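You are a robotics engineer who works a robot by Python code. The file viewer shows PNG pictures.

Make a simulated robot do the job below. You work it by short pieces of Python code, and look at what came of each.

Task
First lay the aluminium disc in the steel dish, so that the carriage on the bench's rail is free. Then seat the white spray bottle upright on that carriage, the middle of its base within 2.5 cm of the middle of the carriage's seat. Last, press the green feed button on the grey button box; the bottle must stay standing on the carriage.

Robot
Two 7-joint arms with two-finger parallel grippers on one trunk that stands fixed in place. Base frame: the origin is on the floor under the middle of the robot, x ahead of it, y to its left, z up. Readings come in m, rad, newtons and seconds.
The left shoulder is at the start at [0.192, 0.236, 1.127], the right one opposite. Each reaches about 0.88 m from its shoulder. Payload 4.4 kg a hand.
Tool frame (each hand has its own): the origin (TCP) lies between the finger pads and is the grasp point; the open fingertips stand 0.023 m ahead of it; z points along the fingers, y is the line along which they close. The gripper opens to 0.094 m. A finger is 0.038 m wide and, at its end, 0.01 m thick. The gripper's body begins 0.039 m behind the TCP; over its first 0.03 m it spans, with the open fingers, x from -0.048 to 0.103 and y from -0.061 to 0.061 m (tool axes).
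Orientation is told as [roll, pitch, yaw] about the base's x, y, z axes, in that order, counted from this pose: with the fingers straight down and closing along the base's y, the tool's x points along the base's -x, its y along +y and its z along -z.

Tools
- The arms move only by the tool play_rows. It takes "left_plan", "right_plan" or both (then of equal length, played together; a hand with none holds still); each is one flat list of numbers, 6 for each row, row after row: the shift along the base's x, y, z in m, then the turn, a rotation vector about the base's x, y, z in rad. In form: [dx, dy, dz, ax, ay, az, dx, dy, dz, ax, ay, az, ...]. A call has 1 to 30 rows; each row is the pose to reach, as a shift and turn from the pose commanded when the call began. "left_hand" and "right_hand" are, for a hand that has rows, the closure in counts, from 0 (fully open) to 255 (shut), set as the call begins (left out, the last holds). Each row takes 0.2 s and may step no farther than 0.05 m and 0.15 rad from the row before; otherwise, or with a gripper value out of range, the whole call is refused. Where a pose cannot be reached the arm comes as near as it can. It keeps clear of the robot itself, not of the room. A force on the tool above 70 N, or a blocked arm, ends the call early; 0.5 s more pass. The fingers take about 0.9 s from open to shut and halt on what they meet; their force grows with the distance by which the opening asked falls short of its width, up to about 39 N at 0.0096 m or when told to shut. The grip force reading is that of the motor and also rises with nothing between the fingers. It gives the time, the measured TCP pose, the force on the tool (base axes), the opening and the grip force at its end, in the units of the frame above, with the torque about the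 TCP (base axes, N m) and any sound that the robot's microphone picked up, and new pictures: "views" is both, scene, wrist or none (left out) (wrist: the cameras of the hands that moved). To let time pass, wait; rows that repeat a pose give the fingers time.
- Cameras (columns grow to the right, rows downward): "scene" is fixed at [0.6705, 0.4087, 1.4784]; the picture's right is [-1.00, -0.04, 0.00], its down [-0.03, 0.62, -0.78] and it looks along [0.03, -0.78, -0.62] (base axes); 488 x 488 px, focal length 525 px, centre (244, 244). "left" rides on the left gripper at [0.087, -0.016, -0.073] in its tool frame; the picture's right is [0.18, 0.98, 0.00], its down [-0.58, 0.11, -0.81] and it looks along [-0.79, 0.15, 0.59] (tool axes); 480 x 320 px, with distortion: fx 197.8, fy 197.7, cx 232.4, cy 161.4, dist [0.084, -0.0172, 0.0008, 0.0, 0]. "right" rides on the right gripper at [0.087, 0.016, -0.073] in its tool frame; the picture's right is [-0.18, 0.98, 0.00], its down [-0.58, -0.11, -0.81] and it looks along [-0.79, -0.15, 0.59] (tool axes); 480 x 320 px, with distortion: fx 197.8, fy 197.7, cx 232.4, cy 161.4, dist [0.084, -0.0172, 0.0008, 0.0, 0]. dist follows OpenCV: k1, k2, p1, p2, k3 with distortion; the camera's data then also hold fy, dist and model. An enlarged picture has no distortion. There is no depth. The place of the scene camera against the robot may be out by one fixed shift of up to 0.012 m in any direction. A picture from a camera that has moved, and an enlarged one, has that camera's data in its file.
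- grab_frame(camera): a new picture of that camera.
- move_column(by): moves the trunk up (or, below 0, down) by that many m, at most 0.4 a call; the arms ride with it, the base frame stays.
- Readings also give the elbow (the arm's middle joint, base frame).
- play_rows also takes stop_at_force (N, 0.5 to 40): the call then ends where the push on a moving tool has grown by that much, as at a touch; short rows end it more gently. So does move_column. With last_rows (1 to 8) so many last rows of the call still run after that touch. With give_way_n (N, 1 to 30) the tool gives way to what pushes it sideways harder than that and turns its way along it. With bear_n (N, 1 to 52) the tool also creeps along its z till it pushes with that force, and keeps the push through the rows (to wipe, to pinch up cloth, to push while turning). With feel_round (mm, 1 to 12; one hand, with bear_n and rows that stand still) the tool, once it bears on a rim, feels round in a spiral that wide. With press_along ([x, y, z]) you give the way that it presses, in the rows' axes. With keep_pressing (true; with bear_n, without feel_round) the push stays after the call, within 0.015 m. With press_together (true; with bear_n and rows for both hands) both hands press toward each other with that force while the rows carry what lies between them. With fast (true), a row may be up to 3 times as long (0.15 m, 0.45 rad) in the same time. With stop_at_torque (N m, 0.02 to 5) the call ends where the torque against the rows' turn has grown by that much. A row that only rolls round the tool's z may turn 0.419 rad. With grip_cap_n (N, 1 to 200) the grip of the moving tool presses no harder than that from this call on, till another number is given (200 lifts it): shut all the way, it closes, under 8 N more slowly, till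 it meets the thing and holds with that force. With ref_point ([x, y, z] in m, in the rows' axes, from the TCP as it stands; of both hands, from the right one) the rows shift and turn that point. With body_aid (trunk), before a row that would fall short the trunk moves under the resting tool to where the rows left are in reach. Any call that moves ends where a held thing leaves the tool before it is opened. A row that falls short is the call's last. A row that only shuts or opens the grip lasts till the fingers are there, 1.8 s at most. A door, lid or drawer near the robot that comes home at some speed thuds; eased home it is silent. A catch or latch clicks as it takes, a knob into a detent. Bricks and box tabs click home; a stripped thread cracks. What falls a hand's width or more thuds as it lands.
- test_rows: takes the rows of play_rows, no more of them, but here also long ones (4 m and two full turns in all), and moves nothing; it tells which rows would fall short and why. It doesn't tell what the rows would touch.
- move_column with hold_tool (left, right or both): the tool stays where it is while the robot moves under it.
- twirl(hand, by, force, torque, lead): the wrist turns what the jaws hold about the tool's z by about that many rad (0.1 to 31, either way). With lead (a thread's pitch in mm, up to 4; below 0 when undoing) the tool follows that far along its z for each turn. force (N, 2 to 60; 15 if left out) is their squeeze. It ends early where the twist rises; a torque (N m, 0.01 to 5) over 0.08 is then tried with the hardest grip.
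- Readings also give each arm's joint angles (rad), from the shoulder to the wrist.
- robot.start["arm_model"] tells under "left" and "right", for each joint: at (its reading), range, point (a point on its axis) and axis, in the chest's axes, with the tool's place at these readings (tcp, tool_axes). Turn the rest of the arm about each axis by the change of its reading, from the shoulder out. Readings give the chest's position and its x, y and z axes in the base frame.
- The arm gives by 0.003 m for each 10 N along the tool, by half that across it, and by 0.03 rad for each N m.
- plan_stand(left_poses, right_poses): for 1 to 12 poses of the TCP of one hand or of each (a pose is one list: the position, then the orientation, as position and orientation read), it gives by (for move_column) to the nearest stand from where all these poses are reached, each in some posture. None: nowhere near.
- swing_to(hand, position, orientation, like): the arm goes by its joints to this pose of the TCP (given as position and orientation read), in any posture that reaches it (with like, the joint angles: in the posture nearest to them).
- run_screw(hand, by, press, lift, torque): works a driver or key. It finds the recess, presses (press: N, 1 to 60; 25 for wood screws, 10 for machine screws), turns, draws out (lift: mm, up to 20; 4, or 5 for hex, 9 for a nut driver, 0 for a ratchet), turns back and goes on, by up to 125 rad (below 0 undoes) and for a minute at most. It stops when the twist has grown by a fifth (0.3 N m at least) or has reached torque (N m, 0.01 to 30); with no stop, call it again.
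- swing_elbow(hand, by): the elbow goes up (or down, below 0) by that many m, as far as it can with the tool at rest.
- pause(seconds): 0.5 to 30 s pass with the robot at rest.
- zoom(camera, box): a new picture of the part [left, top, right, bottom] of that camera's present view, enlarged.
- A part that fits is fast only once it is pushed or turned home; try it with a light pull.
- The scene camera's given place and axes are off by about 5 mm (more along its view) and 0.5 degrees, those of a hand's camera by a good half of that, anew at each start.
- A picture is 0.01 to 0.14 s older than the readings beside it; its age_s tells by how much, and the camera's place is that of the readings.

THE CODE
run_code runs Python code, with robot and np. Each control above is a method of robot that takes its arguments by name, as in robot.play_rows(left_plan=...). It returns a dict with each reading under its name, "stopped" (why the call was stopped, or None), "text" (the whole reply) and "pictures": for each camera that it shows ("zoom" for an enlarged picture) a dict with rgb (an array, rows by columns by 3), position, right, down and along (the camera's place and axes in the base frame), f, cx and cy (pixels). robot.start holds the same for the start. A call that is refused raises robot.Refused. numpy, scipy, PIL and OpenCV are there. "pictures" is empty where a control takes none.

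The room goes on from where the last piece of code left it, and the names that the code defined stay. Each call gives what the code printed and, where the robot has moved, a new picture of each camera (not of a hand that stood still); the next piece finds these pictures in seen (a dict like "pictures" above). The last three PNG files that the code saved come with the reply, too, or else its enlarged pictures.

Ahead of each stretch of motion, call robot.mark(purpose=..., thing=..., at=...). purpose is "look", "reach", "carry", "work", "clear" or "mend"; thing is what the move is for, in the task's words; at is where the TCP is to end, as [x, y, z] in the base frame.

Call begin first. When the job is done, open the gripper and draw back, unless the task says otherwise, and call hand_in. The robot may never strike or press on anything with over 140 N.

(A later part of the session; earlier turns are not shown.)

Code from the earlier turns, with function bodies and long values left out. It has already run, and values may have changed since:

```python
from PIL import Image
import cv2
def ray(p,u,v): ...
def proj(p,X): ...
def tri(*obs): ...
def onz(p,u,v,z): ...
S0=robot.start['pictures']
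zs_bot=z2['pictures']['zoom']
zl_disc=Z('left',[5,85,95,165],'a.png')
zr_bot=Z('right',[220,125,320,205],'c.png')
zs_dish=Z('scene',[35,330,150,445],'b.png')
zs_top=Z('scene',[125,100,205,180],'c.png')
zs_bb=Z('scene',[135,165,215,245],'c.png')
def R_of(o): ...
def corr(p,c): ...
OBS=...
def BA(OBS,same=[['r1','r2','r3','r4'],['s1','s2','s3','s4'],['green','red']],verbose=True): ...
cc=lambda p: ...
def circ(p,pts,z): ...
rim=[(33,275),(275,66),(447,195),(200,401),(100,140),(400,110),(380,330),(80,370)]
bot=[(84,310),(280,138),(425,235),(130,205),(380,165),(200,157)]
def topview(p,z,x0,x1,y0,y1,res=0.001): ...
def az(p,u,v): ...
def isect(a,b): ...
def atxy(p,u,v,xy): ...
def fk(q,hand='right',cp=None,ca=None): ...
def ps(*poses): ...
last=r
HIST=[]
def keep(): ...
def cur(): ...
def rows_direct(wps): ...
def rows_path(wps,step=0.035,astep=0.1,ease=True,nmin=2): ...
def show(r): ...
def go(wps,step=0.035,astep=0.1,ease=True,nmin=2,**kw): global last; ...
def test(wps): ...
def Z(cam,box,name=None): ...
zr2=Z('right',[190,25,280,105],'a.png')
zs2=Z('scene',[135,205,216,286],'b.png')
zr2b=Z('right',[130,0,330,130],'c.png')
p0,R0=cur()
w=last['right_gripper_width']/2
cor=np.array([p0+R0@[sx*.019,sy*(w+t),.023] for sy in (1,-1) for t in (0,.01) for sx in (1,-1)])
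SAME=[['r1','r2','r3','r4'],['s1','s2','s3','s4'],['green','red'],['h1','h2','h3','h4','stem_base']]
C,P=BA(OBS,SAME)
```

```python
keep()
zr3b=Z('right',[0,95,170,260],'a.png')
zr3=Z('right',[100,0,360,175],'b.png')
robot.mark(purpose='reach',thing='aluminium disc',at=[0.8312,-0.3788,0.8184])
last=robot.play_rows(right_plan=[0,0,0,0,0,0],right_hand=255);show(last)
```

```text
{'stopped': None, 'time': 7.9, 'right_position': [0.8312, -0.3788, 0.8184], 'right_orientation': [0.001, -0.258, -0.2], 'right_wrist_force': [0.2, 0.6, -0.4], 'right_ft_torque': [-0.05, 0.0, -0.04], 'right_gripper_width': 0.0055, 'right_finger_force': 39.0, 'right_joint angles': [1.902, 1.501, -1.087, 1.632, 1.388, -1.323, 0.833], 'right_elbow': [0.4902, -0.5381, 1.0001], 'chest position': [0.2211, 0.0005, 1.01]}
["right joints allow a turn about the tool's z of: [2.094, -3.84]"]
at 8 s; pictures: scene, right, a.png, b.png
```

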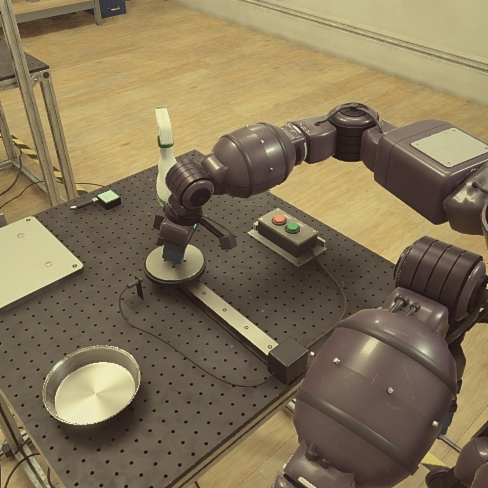

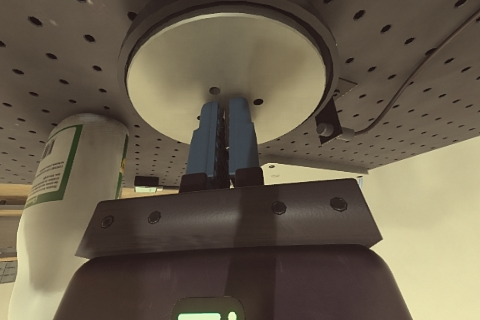

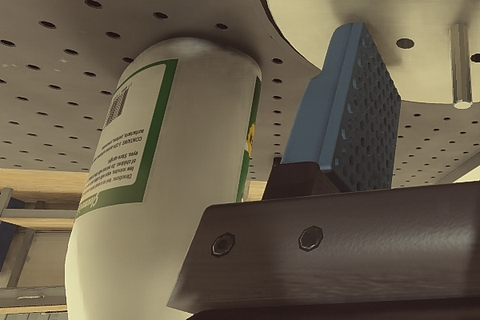

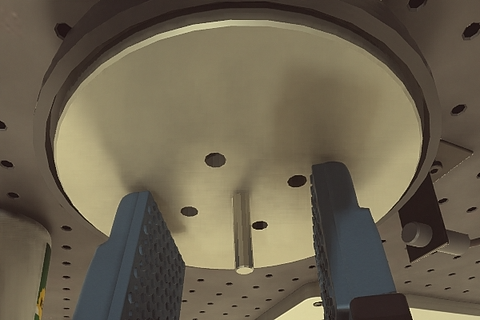

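```python
keep()
robot.mark(purpose='carry',thing='aluminium disc',at=[0.920,-0.088,0.787])
wp=[([.8312,-.3788,.85],[0,-.26,-.2]),([.84,-.335,.885],[0,-.26,-.16]),([.905,-.13,.875],[0,-.26,.07]),([.920,-.088,.84],[0,-.26,.1])]
test(wp)
go(wp,step=0.025)
```

```text
every row is in reach
{'stopped': None, 'time': 12.2, 'right_position': [0.9185, -0.0897, 0.8406], 'right_orientation': [0.001, -0.262, 0.1], 'right_wrist_force': [0.1, -0.1, -2.1], 'right_ft_torque': [-0.03, 0.01, 0.02], 'right_gripper_width': 0.0052, 'right_finger_force': 39.0, 'right_joint angles': [2.192, 0.85, -1.166, 1.246, 1.267, -1.461, 0.778], 'right_elbow': [0.6326, -0.335, 0.9745], 'chest position': [0.2214, 0.0003, 1.0097]}
["right joints allow a turn about the tool's z of: [2.269, -3.665]"]
at 12 s; pictures: scene, right
```

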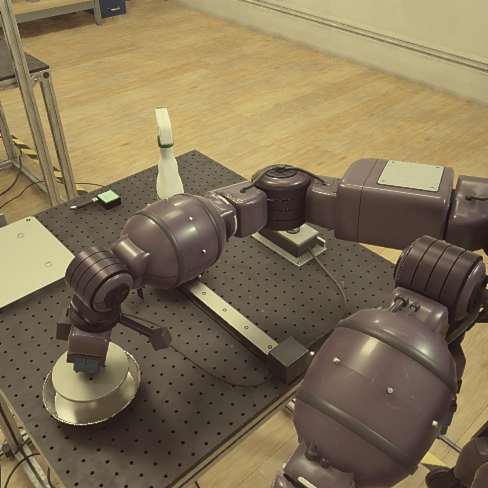

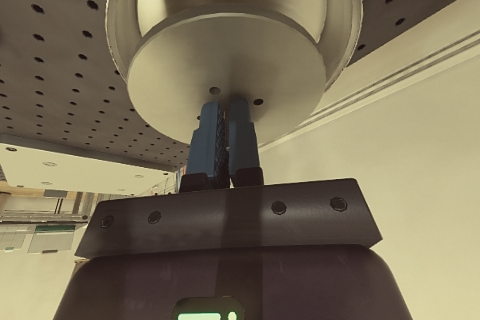

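```python
keep()
def ring(c,r,z,n=72):
    a=np.linspace(0,2*np.pi,n,endpoint=False);return np.c_[c[0]+r*np.cos(a),c[1]+r*np.sin(a),np.full(n,z)]
def overlay(p,sets,name,s=2):
    im=cv2.resize(np.ascontiguousarray(p['rgb']),None,fx=s,fy=s,interpolation=cv2.INTER_CUBIC)
    cols=[(255,0,0),(0,255,0),(0,128,255),(255,0,255),(0,255,255)]
    for k,X in enumerate(sets):
        for u,v in proj(cc(p),X):
            if abs(u)<3000 and abs(v)<3000: cv2.circle(im,(int(round(u*s)),int(round(v*s))),1,cols[k%5],-1)
    Image.fromarray(im).save(name)
off=R_of([0.001,-0.258,-0.2]).T@(P['stem_base']-[0.8312,-0.3788,0.8184]);off[1]=0
p0,R0=cur();dc=p0+R0@off;print(dc)
dr=circ(cc(zs_dish),rim,.782);print(dr)
zs4=Z('scene',[30,320,155,445]);zr4=Z('right',[90,0,380,150])
sets=[ring(dc,.058,dc[2]),ring(dr[0],dr[1],.782),ring(P['dishc'],.0635,.751)]
overlay(zs4,sets,'a.png');overlay(zr4,sets,'b.png')
```

```text
[ 0.9226 -0.0893  0.8104]
(array([ 0.9236, -0.0866]), np.float64(0.0747), 0.00081)
at 12 s; pictures: a.png, b.png
```

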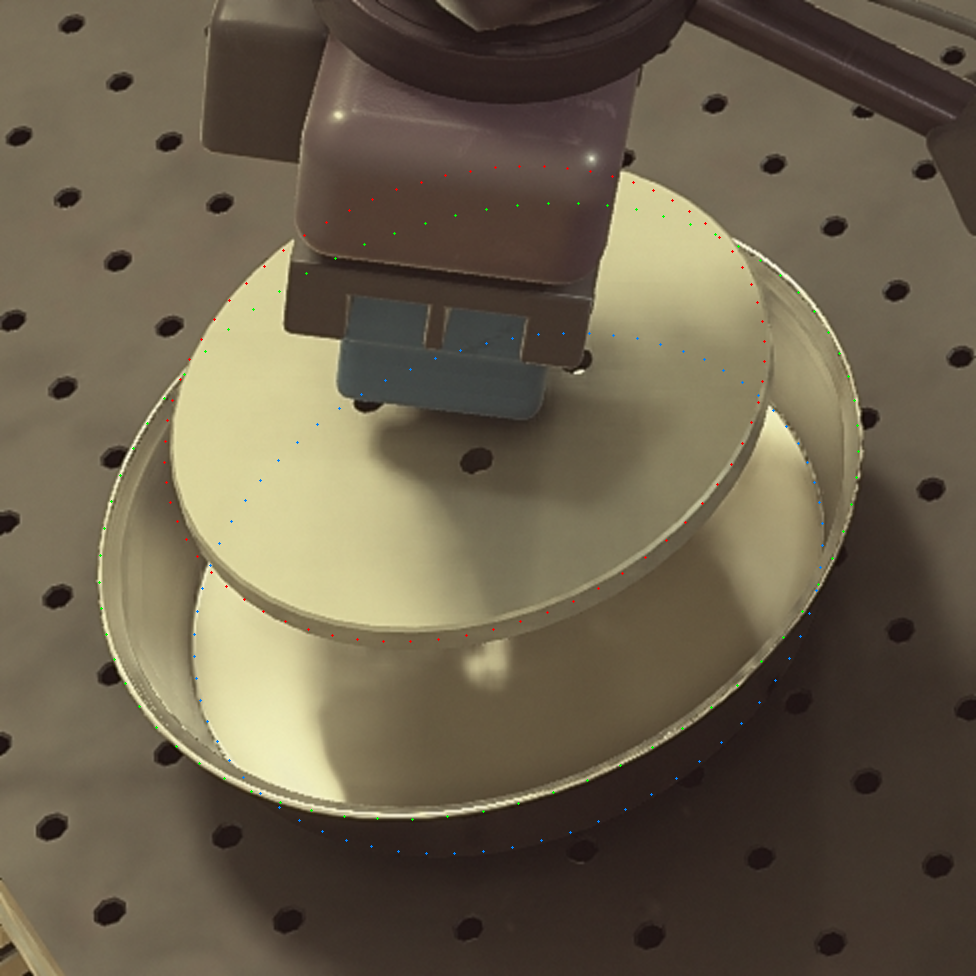

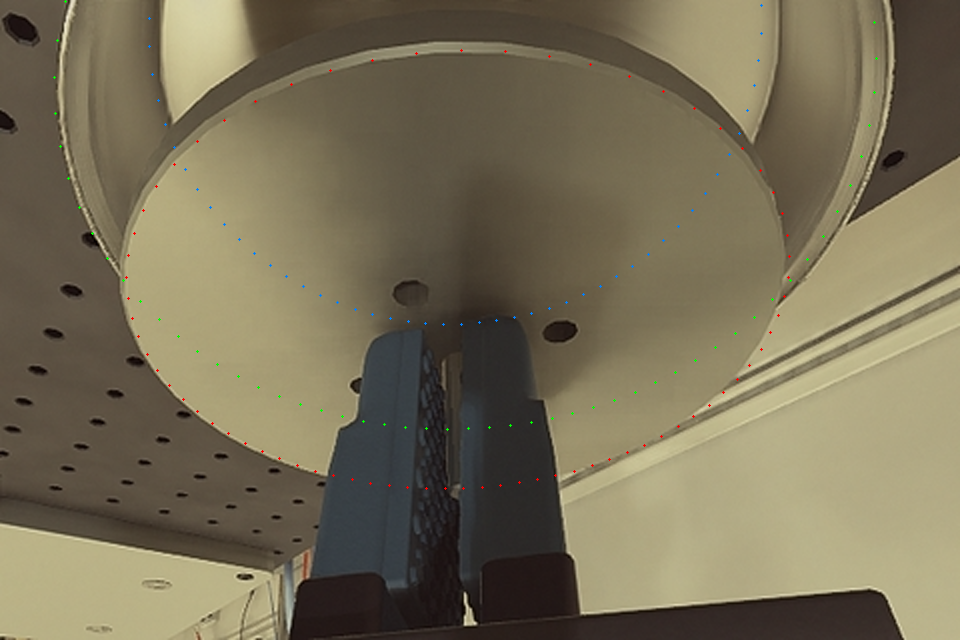

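```python
robot.mark(purpose='carry',thing='aluminium disc',at=[0.9192,-0.0867,0.785])
go([([.9192,-.0867,.815],[0,-.26,.1]),([.9192,-.0867,.779],[0,-.26,.1])],step=0.006,stop_at_force=3)
```

```text
{'stopped': "stopped in row 11 (right hand): the force on the tool changed by as much as was asked; the commanded pose now lies on the row's line, as far along as the tool got", 'time': 15.1, 'right_position': [0.9222, -0.0859, 0.7918], 'right_orientation': [0.001, -0.262, 0.1], 'right_wrist_force': [0.5, -0.5, -2.0], 'right_ft_torque': [0.02, -0.01, 0.0], 'right_gripper_width': 0.0052, 'right_finger_force': 38.6, 'right_joint angles': [2.129, 0.817, -1.173, 1.215, 1.222, -1.4, 0.777], 'right_elbow': [0.6315, -0.3281, 0.9496], 'chest position': [0.2214, 0.0005, 1.0097]}
["right joints allow a turn about the tool's z of: [2.269, -3.665]", "stopped in row 11 (right hand): the force on the tool changed by as much as was asked; the commanded pose now lies on the row's line, as far along as the tool got"]
at 15 s; pictures: scene, right
```

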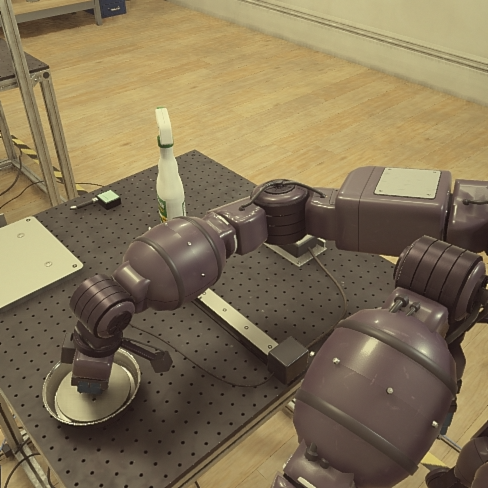

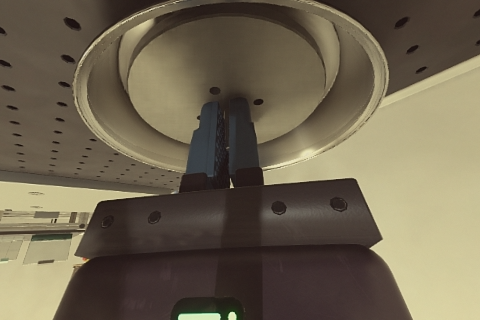

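```python
keep()
p0,R0=cur();dc=p0+R0@off;print(dc)
zs5=Z('scene',[35,330,150,445]);zr5=Z('right',[60,0,400,190])
sets=[ring(dc,.058,dc[2]),ring(dr[0],dr[1],.782),ring(P['dishc'],.0635,.751)]
overlay(zs5,sets,'a.png');overlay(zr5,sets,'b.png');overlay(seen['right'],sets,'c.png',s=3)
```

```text
[ 0.9263 -0.0855  0.7616]
at 15 s; pictures: a.png, b.png, c.png
```

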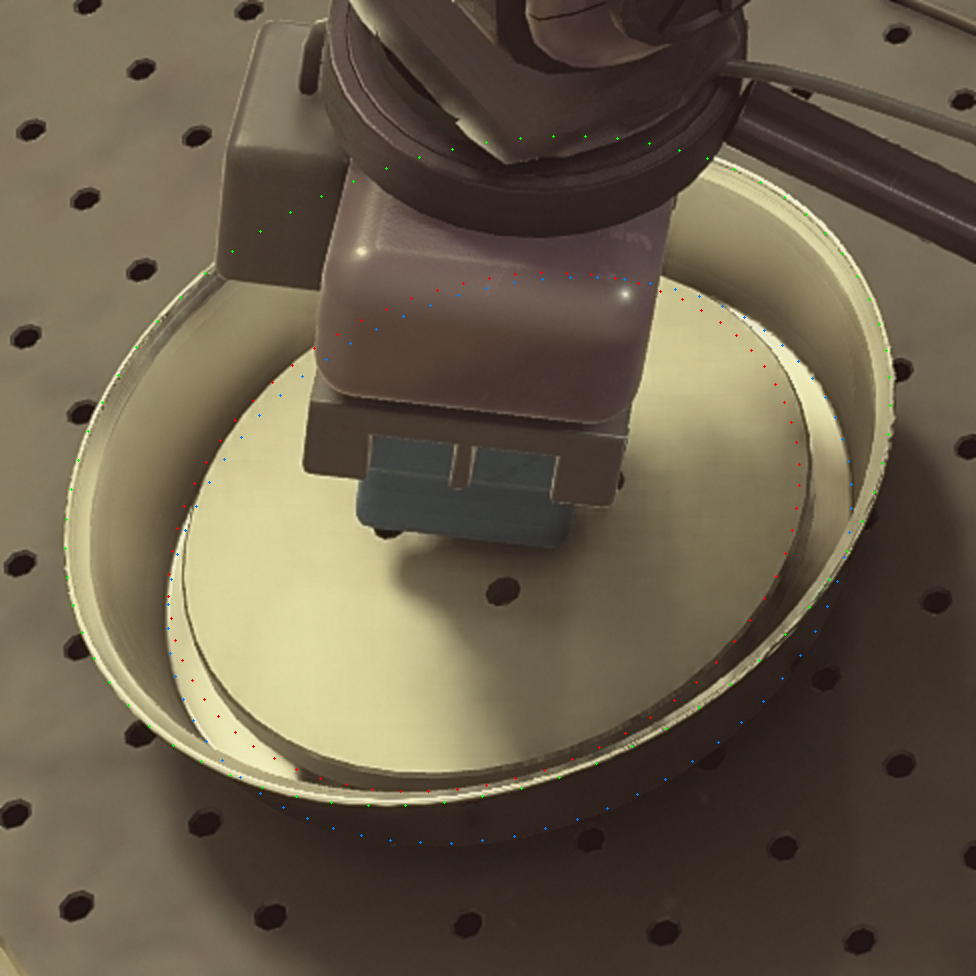

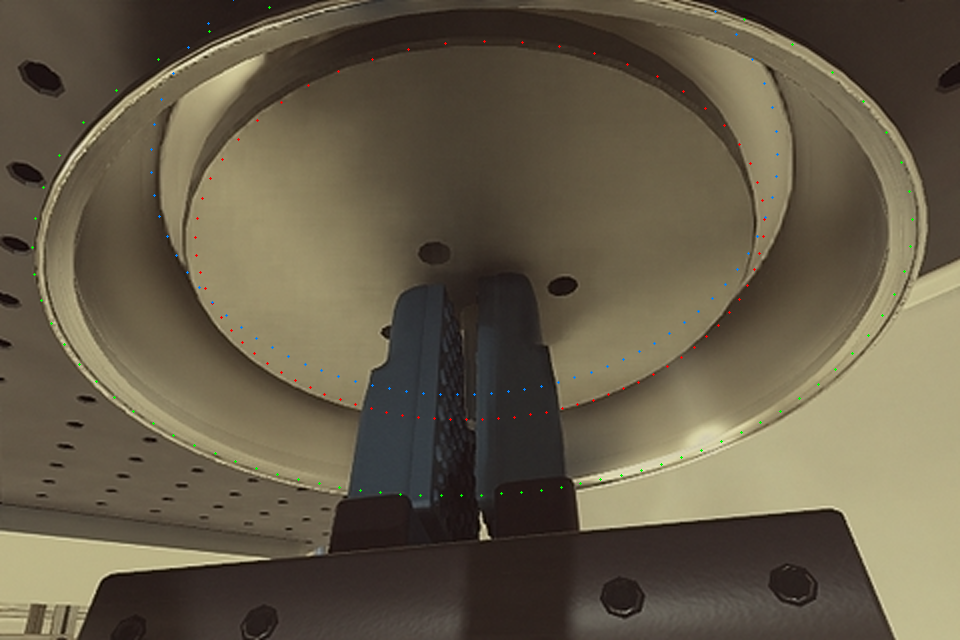

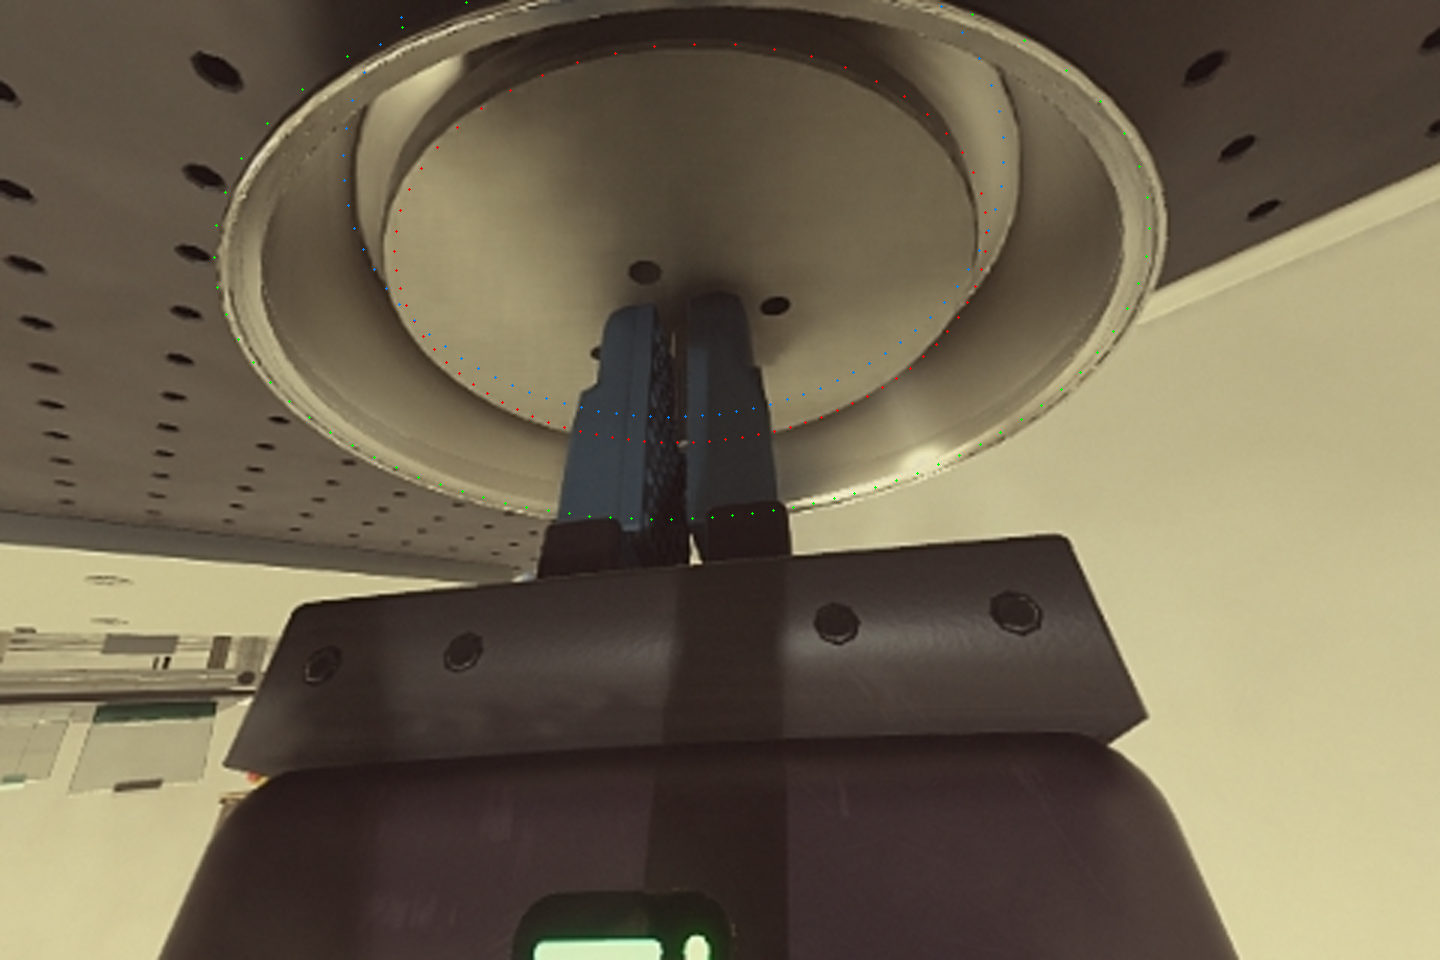

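```python
a=onz(cc(zr4),230,26,.8104);print(a)
o,d=ray(cc(zr4),230,4.5);t=((a[:2]-[.001,0]-o[:2])@d[:2])/(d[:2]@d[:2]);print(o+t*d)
fl=[(160/2,175/2),(172/2,110/2),(172/2,245/2),(793/2,165/2),(775/2,72/2),(770/2,255/2)]
fl4=[(161/2,20/2),(168/2,115/2),(778/2,30/2),(762/2,125/2)]
for z in (.745,.748,.751,.754,.757): print(z,circ(cc(zs_dish),bot,z),circ(cc(zr5),fl,z),circ(cc(zr4),fl4,z))
```

```text
[ 0.865  -0.0843  0.8104]
[ 0.864  -0.084   0.8047]
0.745 (array([ 0.9261, -0.0921]), np.float64(0.064), 0.00033) (array([ 0.9358, -0.0858]), np.float64(0.0709), 0.00028) (array([ 0.9326, -0.0852]), np.float64(0.0685), 5e-05)
0.748 (array([ 0.925, -0.09 ]), np.float64(0.0638), 0.00033) (array([ 0.932 , -0.0856]), np.float64(0.0686), 0.00027) (array([ 0.9301, -0.0851]), np.float64(0.0671), 5e-05)
0.751 (array([ 0.9239, -0.0879]), np.float64(0.0635), 0.00033) (array([ 0.9283, -0.0854]), np.float64(0.0664), 0.00026) (array([ 0.9276, -0.0851]), np.float64(0.0656), 5e-05)
0.754 (array([ 0.9228, -0.0858]), np.float64(0.0632), 0.00032) (array([ 0.9246, -0.0852]), np.float64(0.0642), 0.00025) (array([ 0.9252, -0.085 ]), np.float64(0.0642), 5e-05)
0.757 (array([ 0.9218, -0.0837]), np.float64(0.063), 0.00032) (array([ 0.9209, -0.085 ]), np.float64(0.062), 0.00024) (array([ 0.9227, -0.085 ]), np.float64(0.0628), 5e-05)
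at 15 s; pictures: none, as the robot has not moved
```

```python
L=robot.grab_frame(camera='left')['pictures']['left'];L['cam']='left'
print(proj(cc(L),[[.87,-.566,.745],[.87,-.566,.95],[.87,-.566,1.01]]))
print(proj(cc(S0['left']),[[.87,-.566,.745],[.87,-.566,.95],[.87,-.566,1.01]]))
def sideview(p,c,half=0.09,z0=.72,z1=1.05,res=0.0005):
    q=cc(p);d=np.array(c[:2])-q['position'][:2];d/=np.linalg.norm(d);e=np.array([d[1],-d[0]])
    ss=np.arange(-half,half,res);zs=np.arange(z1,z0,-res);Zz,Ss=np.meshgrid(zs,ss,indexing='ij')
    X=np.c_[c[0]+Ss.ravel()*e[0],c[1]+Ss.ravel()*e[1],Zz.ravel()]
    uv=proj(q,X).reshape(*Zz.shape,2).astype(np.float32)
    im=cv2.remap(p['rgb'],uv[...,0],uv[...,1],cv2.INTER_CUBIC)
    for z in np.arange(.74,z1,.02):
        v=int((z1-z)/res);cv2.line(im,(0,v),(12,v),(255,0,0),1);cv2.putText(im,'%.2f'%z,(14,v+4),0,.35,(255,0,0),1);cv2.circle(im,(len(ss)//2,v),1,(255,0,0),-1)
    print('az',np.degrees(np.arctan2(d[1],d[0])),q['position'])
    return im
zs6=Z('scene',[100,100,240,240])
bc=np.array([.869,-.566])
Image.fromarray(np.hstack([sideview(p,bc) for p in (zs_bot,HIST[1]['right'],HIST[2]['right'],zr_bot)])).save('a.png')
Image.fromarray(np.hstack([sideview(p,bc) for p in (S0['left'],L,zl_disc,HIST[4]['right'])])).save('b.png')
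```

```text
[[ -78.0848  172.7053]
 [-182.053   274.0427]
 [-177.2071  301.295 ]]
[[ -20.2471  117.089 ]
 [ -95.3389  186.4568]
 [-123.9489  214.9353]]
az -78.18944334027083 [0.6642 0.4134 1.4723]
az -56.74607387530819 [ 0.723  -0.3434  0.917 ]
az -58.57653869388378 [ 0.7326 -0.3428  0.8675]
az -6.373884222660589 [ 0.3161 -0.5042  1.1356]
az -49.231920038536906 [0.3729 0.0094 1.1683]
az -50.524135830205964 [0.395  0.0095 1.043 ]
az -49.231920038536906 [0.3729 0.0094 1.1683]
az -83.39748488390036 [ 0.8131 -0.0827  0.8889]
at 15 s; pictures: a.png, b.png
```

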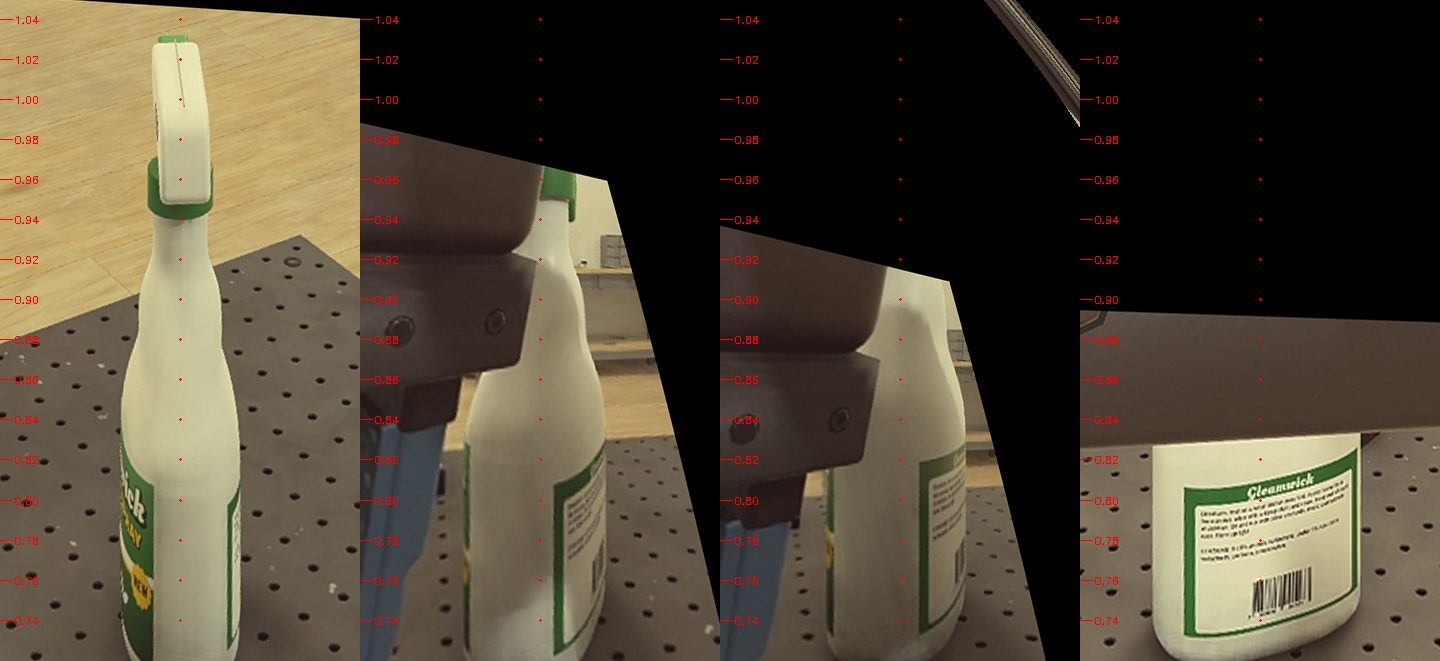

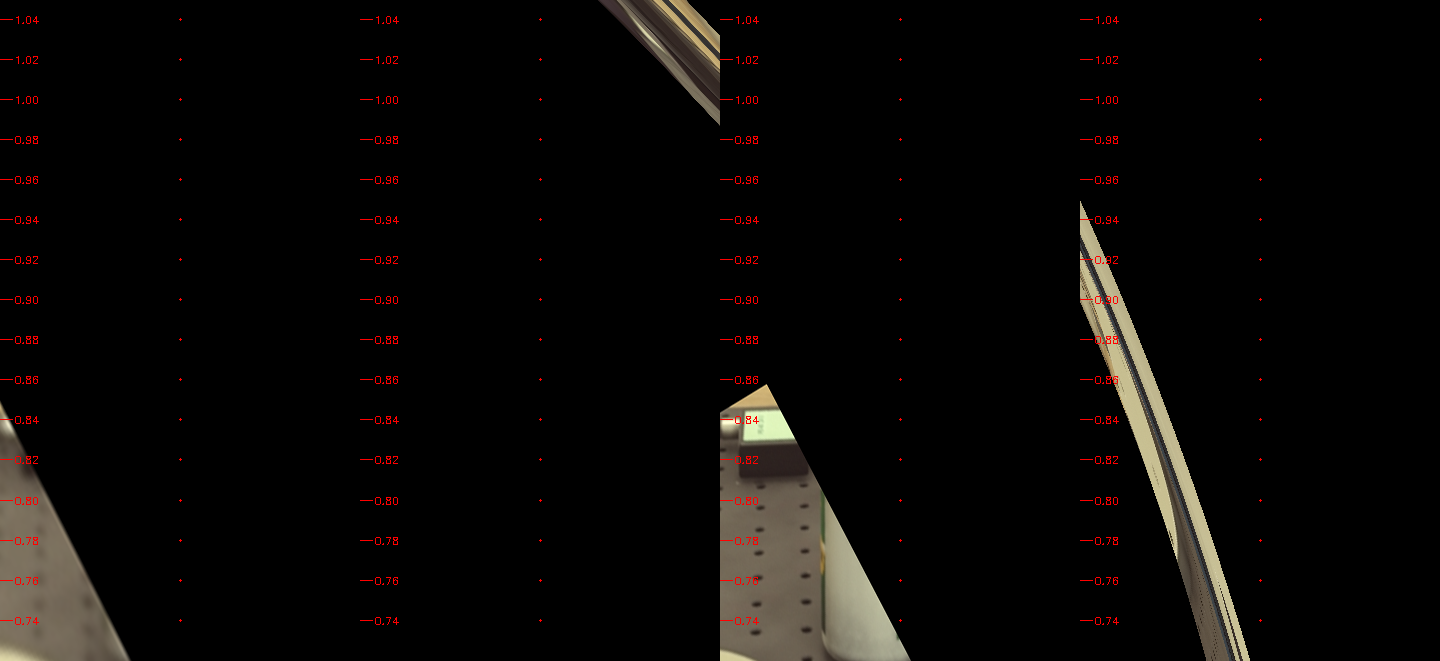

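```python
bc=np.array([.869,-.565]);by=np.radians(-75);bp=-1.22
fw=np.array([np.cos(by),np.sin(by),0]);ob=[0,bp,by];zt=R_of(ob)[:,2];print(zt)
G=np.r_[bc,.959]-0.010*zt;PRE=G-0.085*zt;print(G,PRE)
p0,_=cur()
wp=[(p0+[0,0,.05],[0,-.26,.1]),([.885,-.17,.92],[0,-.5,-.25]),([.835,-.36,.99],[0,-1.05,-1.05]),(PRE,ob)]
test(wp+[(G,ob),(G+[0,0,.07],ob),([.828,-.373,1.03],[0,bp,-.785]),([.828,-.373,.995],[0,bp,-.785]),([.76,-.305,1.03],[0,bp,-.785]),([.596,-.499,.87],[0,0,-.785]),([.596,-.499,.81],[0,0,-.785])])
rows=np.array(rows_path(wp,.04,.11)).reshape(-1,6);print(len(rows),rows[:4],np.abs(np.linalg.norm(np.diff(rows,axis=0)[:,:3],axis=1)).max(),np.linalg.norm(np.diff(rows,axis=0)[:,3:],axis=1).max())
```

```text
[ 0.2431 -0.9071 -0.3436]
[ 0.8666 -0.5559  0.9624] [ 0.8459 -0.4788  0.9916]
every row is in reach
22 [[ 0.      0.      0.0194 -0.0002  0.0014 -0.    ]
 [ 0.      0.      0.0407 -0.0008  0.0019 -0.0002]
 [-0.0006 -0.0012  0.059  -0.0017 -0.0015 -0.0052]
 [-0.0049 -0.0102  0.0767 -0.0035 -0.0276 -0.043 ]] 0.029642746249239963 0.120261054258783
at 15 s; pictures: scene
```

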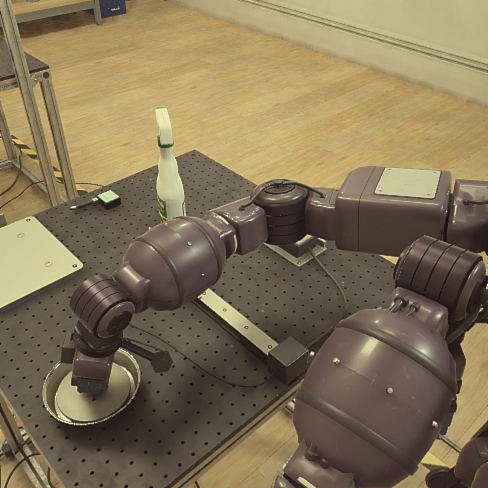

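```python
robot.mark(purpose='clear',thing='aluminium disc',at=[float(a) for a in p0])
last=robot.play_rows(right_plan=[0,0,0,0,0,0],right_hand=80);show(last)
assert last['right_gripper_width']>0.05
robot.mark(purpose='reach',thing='white spray bottle',at=[float(a) for a in G])
go(wp,.04,.11)
```

```text
{'stopped': None, 'time': 16.2, 'right_position': [0.9224, -0.0859, 0.7916], 'right_orientation': [0.001, -0.262, 0.1], 'right_wrist_force': [-0.3, -0.6, 0.6], 'right_ft_torque': [-0.01, 0.0, 0.02], 'right_gripper_width': 0.0641, 'right_finger_force': 0.0, 'right_joint angles': [2.129, 0.817, -1.173, 1.213, 1.222, -1.398, 0.775], 'right_elbow': [0.6315, -0.3281, 0.9496], 'chest position': [0.2212, 0.0005, 1.0098]}
["right joints allow a turn about the tool's z of: [2.269, -3.665]"]
{'stopped': None, 'time': 21.1, 'right_position': [0.8424, -0.4799, 0.993], 'right_orientation': [-0.013, -1.216, -1.304], 'right_wrist_force': [0.6, -0.2, -0.1], 'right_ft_torque': [-0.02, 0.0, 0.0], 'right_gripper_width': 0.0641, 'right_finger_force': 0.2, 'right_joint angles': [2.224, 1.475, -1.299, 1.616, 0.49, -1.951, 1.71], 'right_elbow': [0.5117, -0.5217, 1.0426], 'chest position': [0.2213, 0.0005, 1.0095]}
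["right joints allow a turn about the tool's z of: [1.396, -4.887]"]
at 21 s; pictures: scene, right
```

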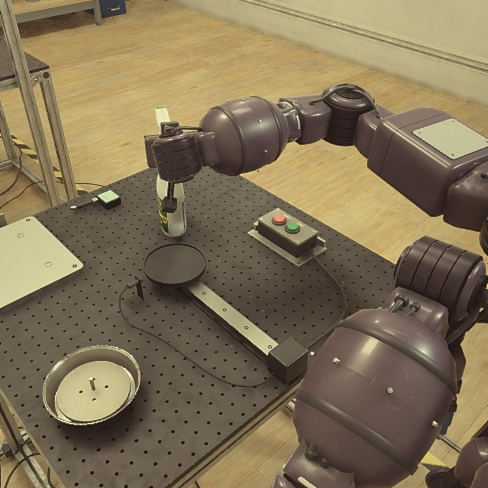

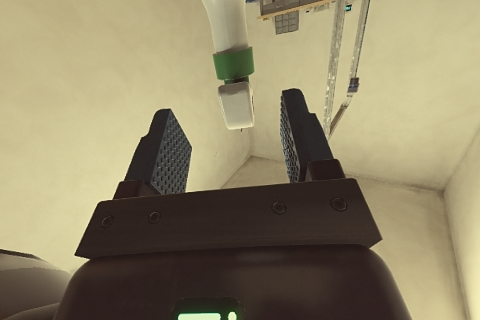

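```python
keep()
zr7=Z('right',[170,30,300,140])
zs7=Z('scene',[135,222,216,303])
sets=[ring(bc,.0165,.95),ring(bc,.0165,.968)]
overlay(zr7,sets,'a.png');overlay(zs_top,sets,'b.png');overlay(zs7,[ring([.835,-.380],.063,.786),ring([.835,-.380],.059,.7815)],'c.png')
```

```text
at 21 s; pictures: a.png, b.png, c.png
```

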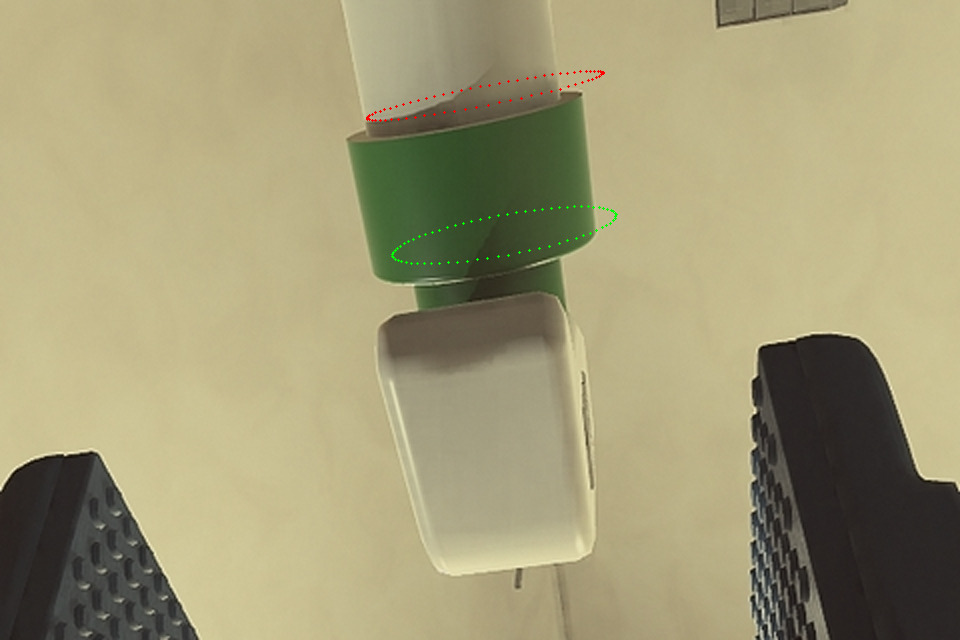

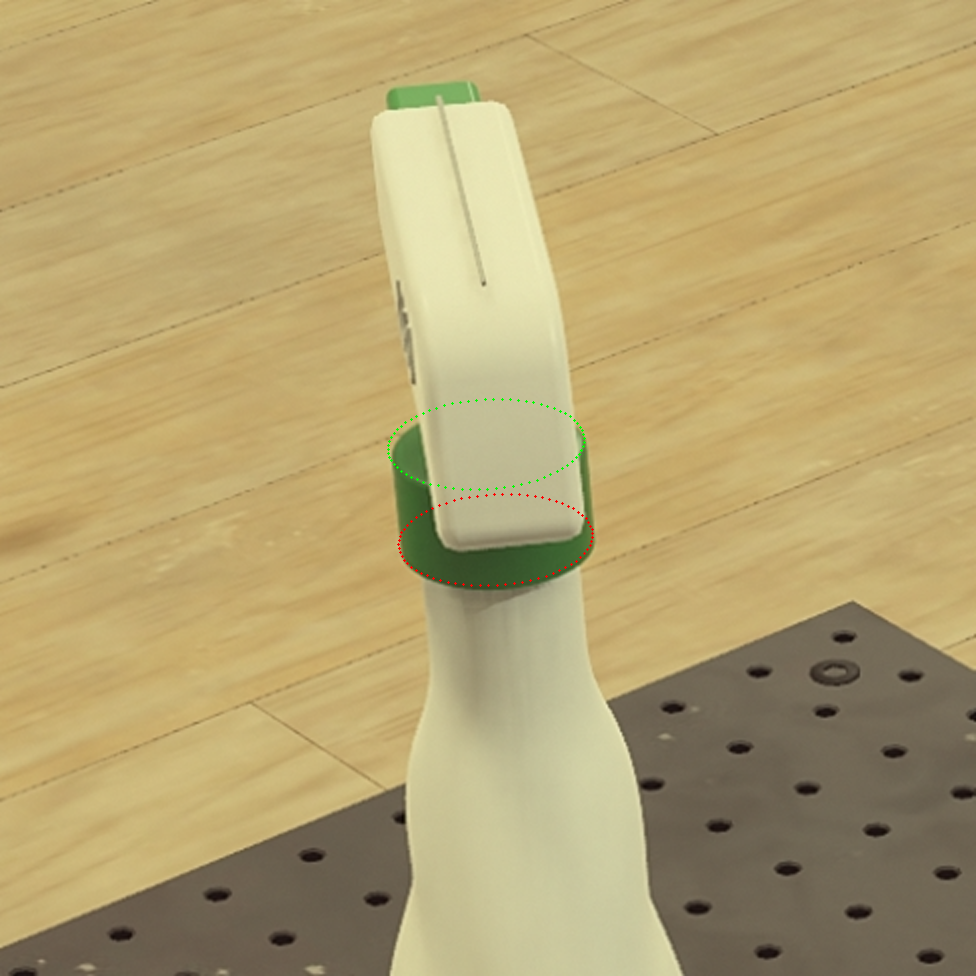

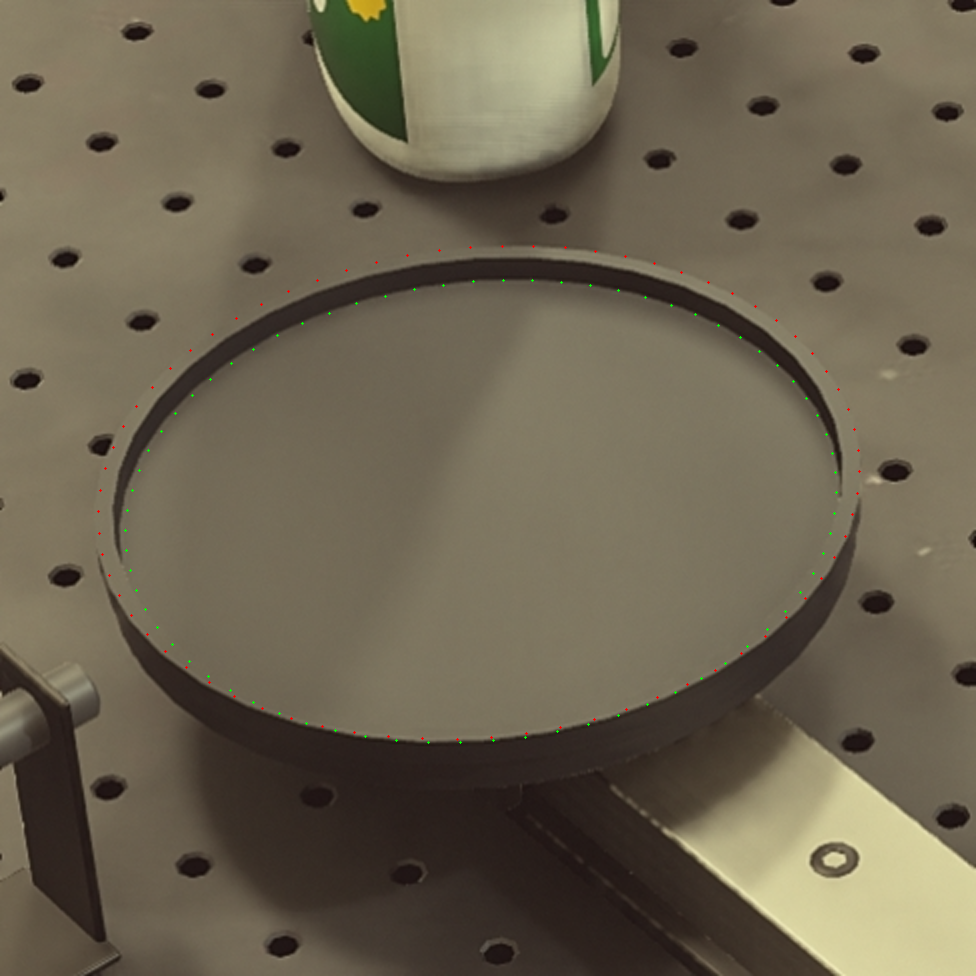

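```python
p0,R0=cur()
def T(a,b): return tri((cc(zr7),a[0]/2,a[1]/2),(cc(zs_top),b[0]/2,b[1]/2))
for n,a,b in [('collar low',(464,116),(497,543)),('collar top',(484,253),(490,448)),('rear low',(468,345),(511,540)),('rear top',(516,562),(495,360))]:
    X,e=T(a,b);print(n,X,e,'fw',(X-np.r_[bc,0])@fw,'tool at G',R_of(ob).T@(X-G))
# collar from its apparent size
o,d1=ray(cc(zr7),346/2,140/2);_,d2=ray(cc(zr7),582/2,94/2)
os_,e1=ray(cc(zs_top),400/2,545/2);_,e2=ray(cc(zs_top),595/2,540/2)
rad=np.linalg.norm(np.r_[bc,.95]-os_)*np.arccos(e1@e2)/2
m=(d1+d2)/np.linalg.norm(d1+d2);X=o+m*rad/np.sin(np.arccos(d1@d2)/2);print(rad,X,R_of(ob).T@(X-G))
print(last['right_joint angles'])
```

```text
collar low [ 0.8664 -0.5604  0.9518] [0.0013, 0.0013] fw -0.005084188690544819 tool at G [ 0.0085 -0.0013  0.0077]
collar top [ 0.8663 -0.5608  0.9694] [0.0012, 0.0012] fw -0.004775399221207513 tool at G [-0.0081 -0.0016  0.0019]
rear low [ 0.8562 -0.5231  0.9723] [0.0014, 0.0014] fw -0.043759081207355714 tool at G [ 0.0026 -0.0016 -0.0357]
rear top [ 0.8577 -0.5272  1.0024] [0.0006, 0.0006] fw -0.03946334523157059 tool at G [-0.0272 -0.0012 -0.042 ]
0.01654104004411609 [ 0.8656 -0.5642  0.9521] [ 0.007  -0.0031  0.0108]
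[2.224, 1.475, -1.299, 1.616, 0.49, -1.951, 1.71]
at 21 s; pictures: none, as the robot has not moved
```

```python
col=np.array([.867,-.563,.9607]);bp=-1.40;ob=[0,bp,by];zt=R_of(ob)[:,2]
G=col-0.010*zt-[0,0,.003];print(G)
t=robot.test_rows(right_plan=rows_direct([(G-.04*zt+[0,0,.004],[0,-1.33,by]),(G,ob),(G+[0,0,.065],ob),([.85,-.47,1.025],[0,bp,-1.05]),([.828,-.373,1.02],[0,bp,-.785]),([.828,-.373,.99],[0,bp,-.785]),([.76,-.305,1.01],[0,bp,-.785]),([.596,-.499,.87],[0,0,-.785])]))['text'];print(t)
if t.startswith('every'):
    robot.mark(purpose='reach',thing='white spray bottle',at=[float(a) for a in G])
    go([(G-.04*zt+[0,0,.004],[0,-1.33,by]),(G,ob)],step=0.015)
```

```text
[ 0.8644 -0.5535  0.9594]
every row is in reach
{'stopped': None, 'time': 23.0, 'right_position': [0.8665, -0.5522, 0.9579], 'right_orientation': [-0.01, -1.397, -1.293], 'right_wrist_force': [0.0, 0.7, -0.2], 'right_ft_torque': [0.0, -0.01, -0.02], 'right_gripper_width': 0.0641, 'right_finger_force': 0.0, 'right_joint angles': [2.149, 1.492, -1.389, 1.473, 0.305, -1.752, 1.744], 'right_elbow': [0.5055, -0.5266, 1.0316], 'chest position': [0.2214, 0.0004, 1.0097]}
["right joints allow a turn about the tool's z of: [1.396, -5.061]"]
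at 23 s; pictures: scene, right
```

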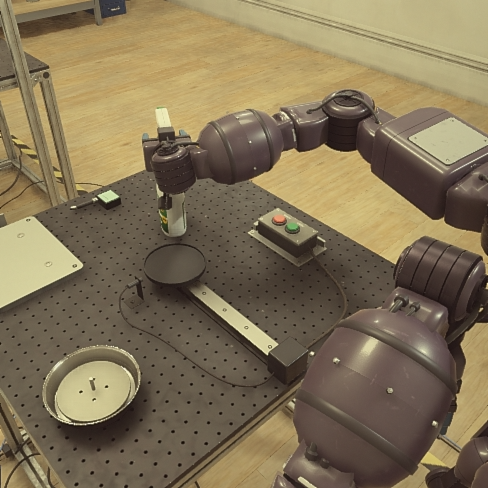

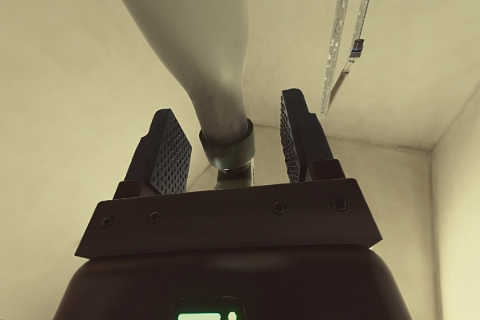

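```python
keep()
zr8=Z('right',[140,75,320,200])
p0,R0=cur();w=last['right_gripper_width']/2
pad=np.array([p0+R0@[x,sy*w,z] for sy in (1,-1) for x in np.linspace(-.019,.019,9) for z in (.023,0,-.023)])
overlay(zr8,[ring(col,.0165,.952),ring(col,.0165,.9695),pad],'a.png')
print(R0.T@(col-p0))
```

```text
[-0.0046 -0.0024  0.0099]
at 23 s; pictures: a.png
```

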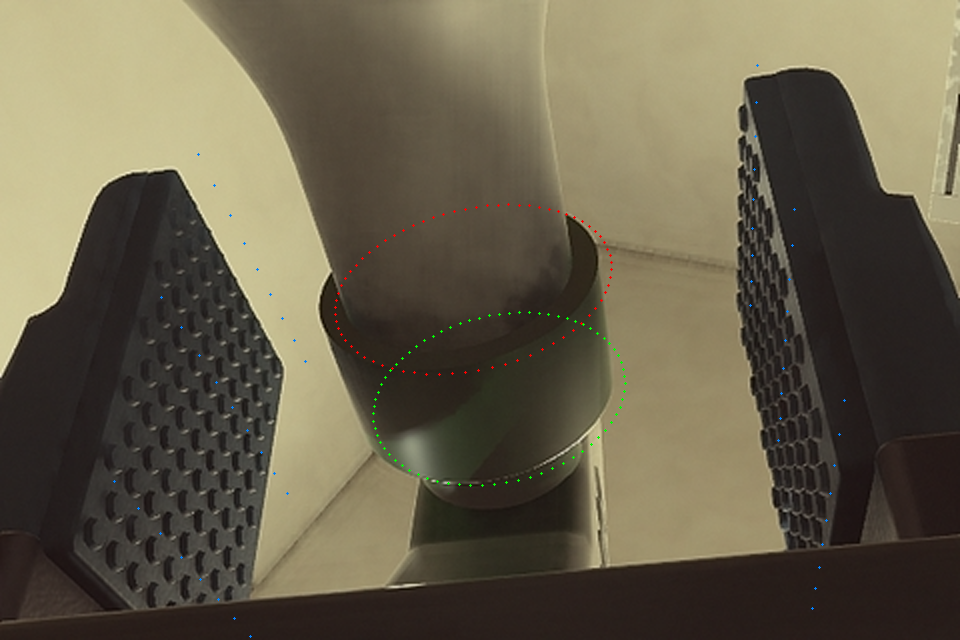

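```python
d=R0@[0,-.002,.001]
robot.mark(purpose='reach',thing='white spray bottle',at=[float(a) for a in p0+d])
last=robot.play_rows(right_plan=[float(a) for k in (.6,1,1,1) for a in list(d*k)+[0,0,0]],right_hand=255);show(last)
zr9=Z('right',[140,75,320,200],'a.png');zs9=Z('scene',[135,165,215,245])
Image.fromarray(np.hstack([zs_bb['rgb'],zs9['rgb']])).save('b.png')
```

```text
{'stopped': None, 'time': 24.3, 'right_position': [0.8649, -0.5525, 0.959], 'right_orientation': [-0.01, -1.397, -1.295], 'right_wrist_force': [-0.2, -0.6, -0.2], 'right_ft_torque': [-0.01, 0.0, 0.01], 'right_gripper_width': 0.0325, 'right_finger_force': 39.2, 'right_joint angles': [2.147, 1.497, -1.388, 1.475, 0.305, -1.751, 1.742], 'right_elbow': [0.5069, -0.5289, 1.0299], 'chest position': [0.2213, 0.0005, 1.0097]}
["right joints allow a turn about the tool's z of: [1.396, -5.061]"]
at 24 s; pictures: scene, right, a.png, b.png
```

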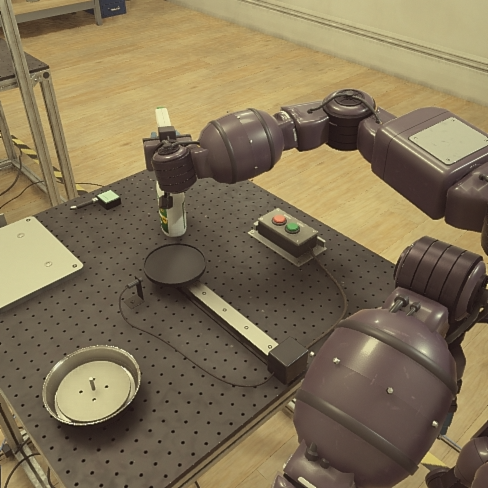

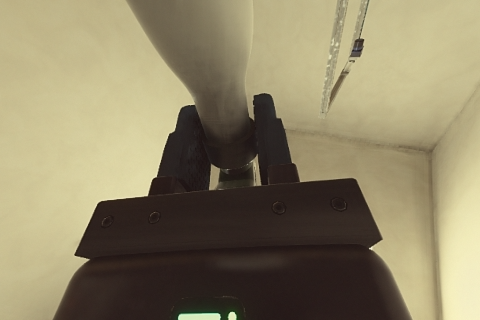

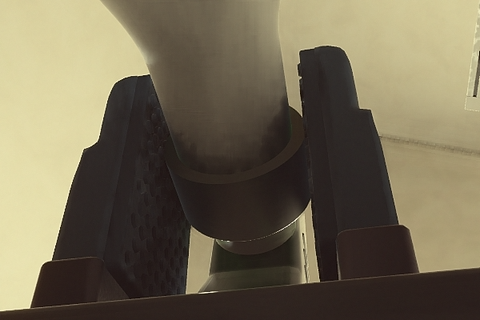

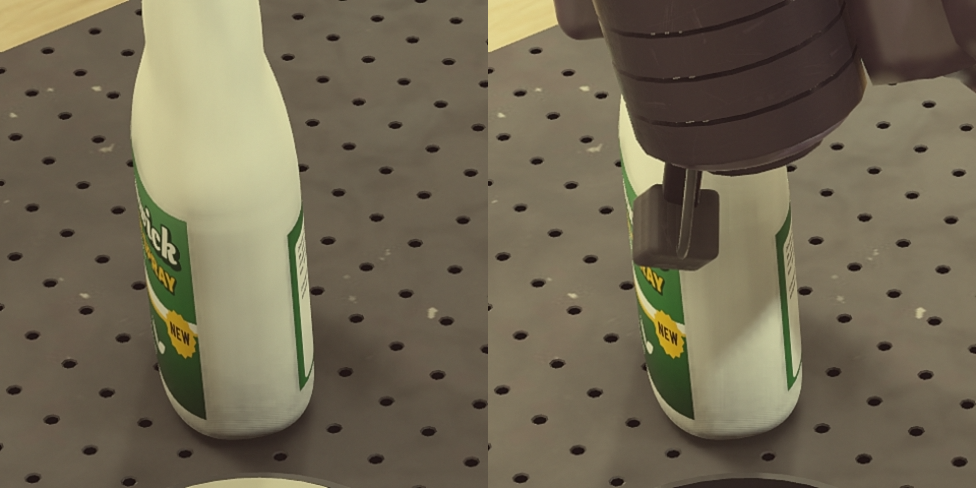

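```python
keep()
pg,Rg=cur();og=np.array(last['right_orientation'])
robot.mark(purpose='carry',thing='white spray bottle',at=[0.8276,-0.3726,0.997])
wp=[(pg+[0,0,.03],og),(pg+[-.005,.03,.068],og+[0,0,.08]),([.833,-.405,1.03],og+[0,0,.45]),([.8276,-.3726,1.018],og+[0,0,.52])]
test(wp)
go(wp,step=0.018,astep=.06)
zs10=Z('scene',[125,195,225,295],'a.png');zr10=Z('right',[140,75,320,200],'b.png')
```

```text
every row is in reach
{'stopped': None, 'time': 28.8, 'right_position': [0.8278, -0.3739, 1.0177], 'right_orientation': [0.004, -1.398, -0.791], 'right_wrist_force': [0.4, -0.1, -8.1], 'right_ft_torque': [0.01, 0.02, 0.01], 'right_gripper_width': 0.0325, 'right_finger_force': 39.0, 'right_joint angles': [2.248, 1.529, -1.314, 1.993, 0.312, -1.766, 1.639], 'right_elbow': [0.4986, -0.527, 1.0525], 'chest position': [0.2225, -0.0004, 1.007]}
["right joints allow a turn about the tool's z of: [2.967, -4.887]"]
at 29 s; pictures: scene, right, a.png, b.png
```

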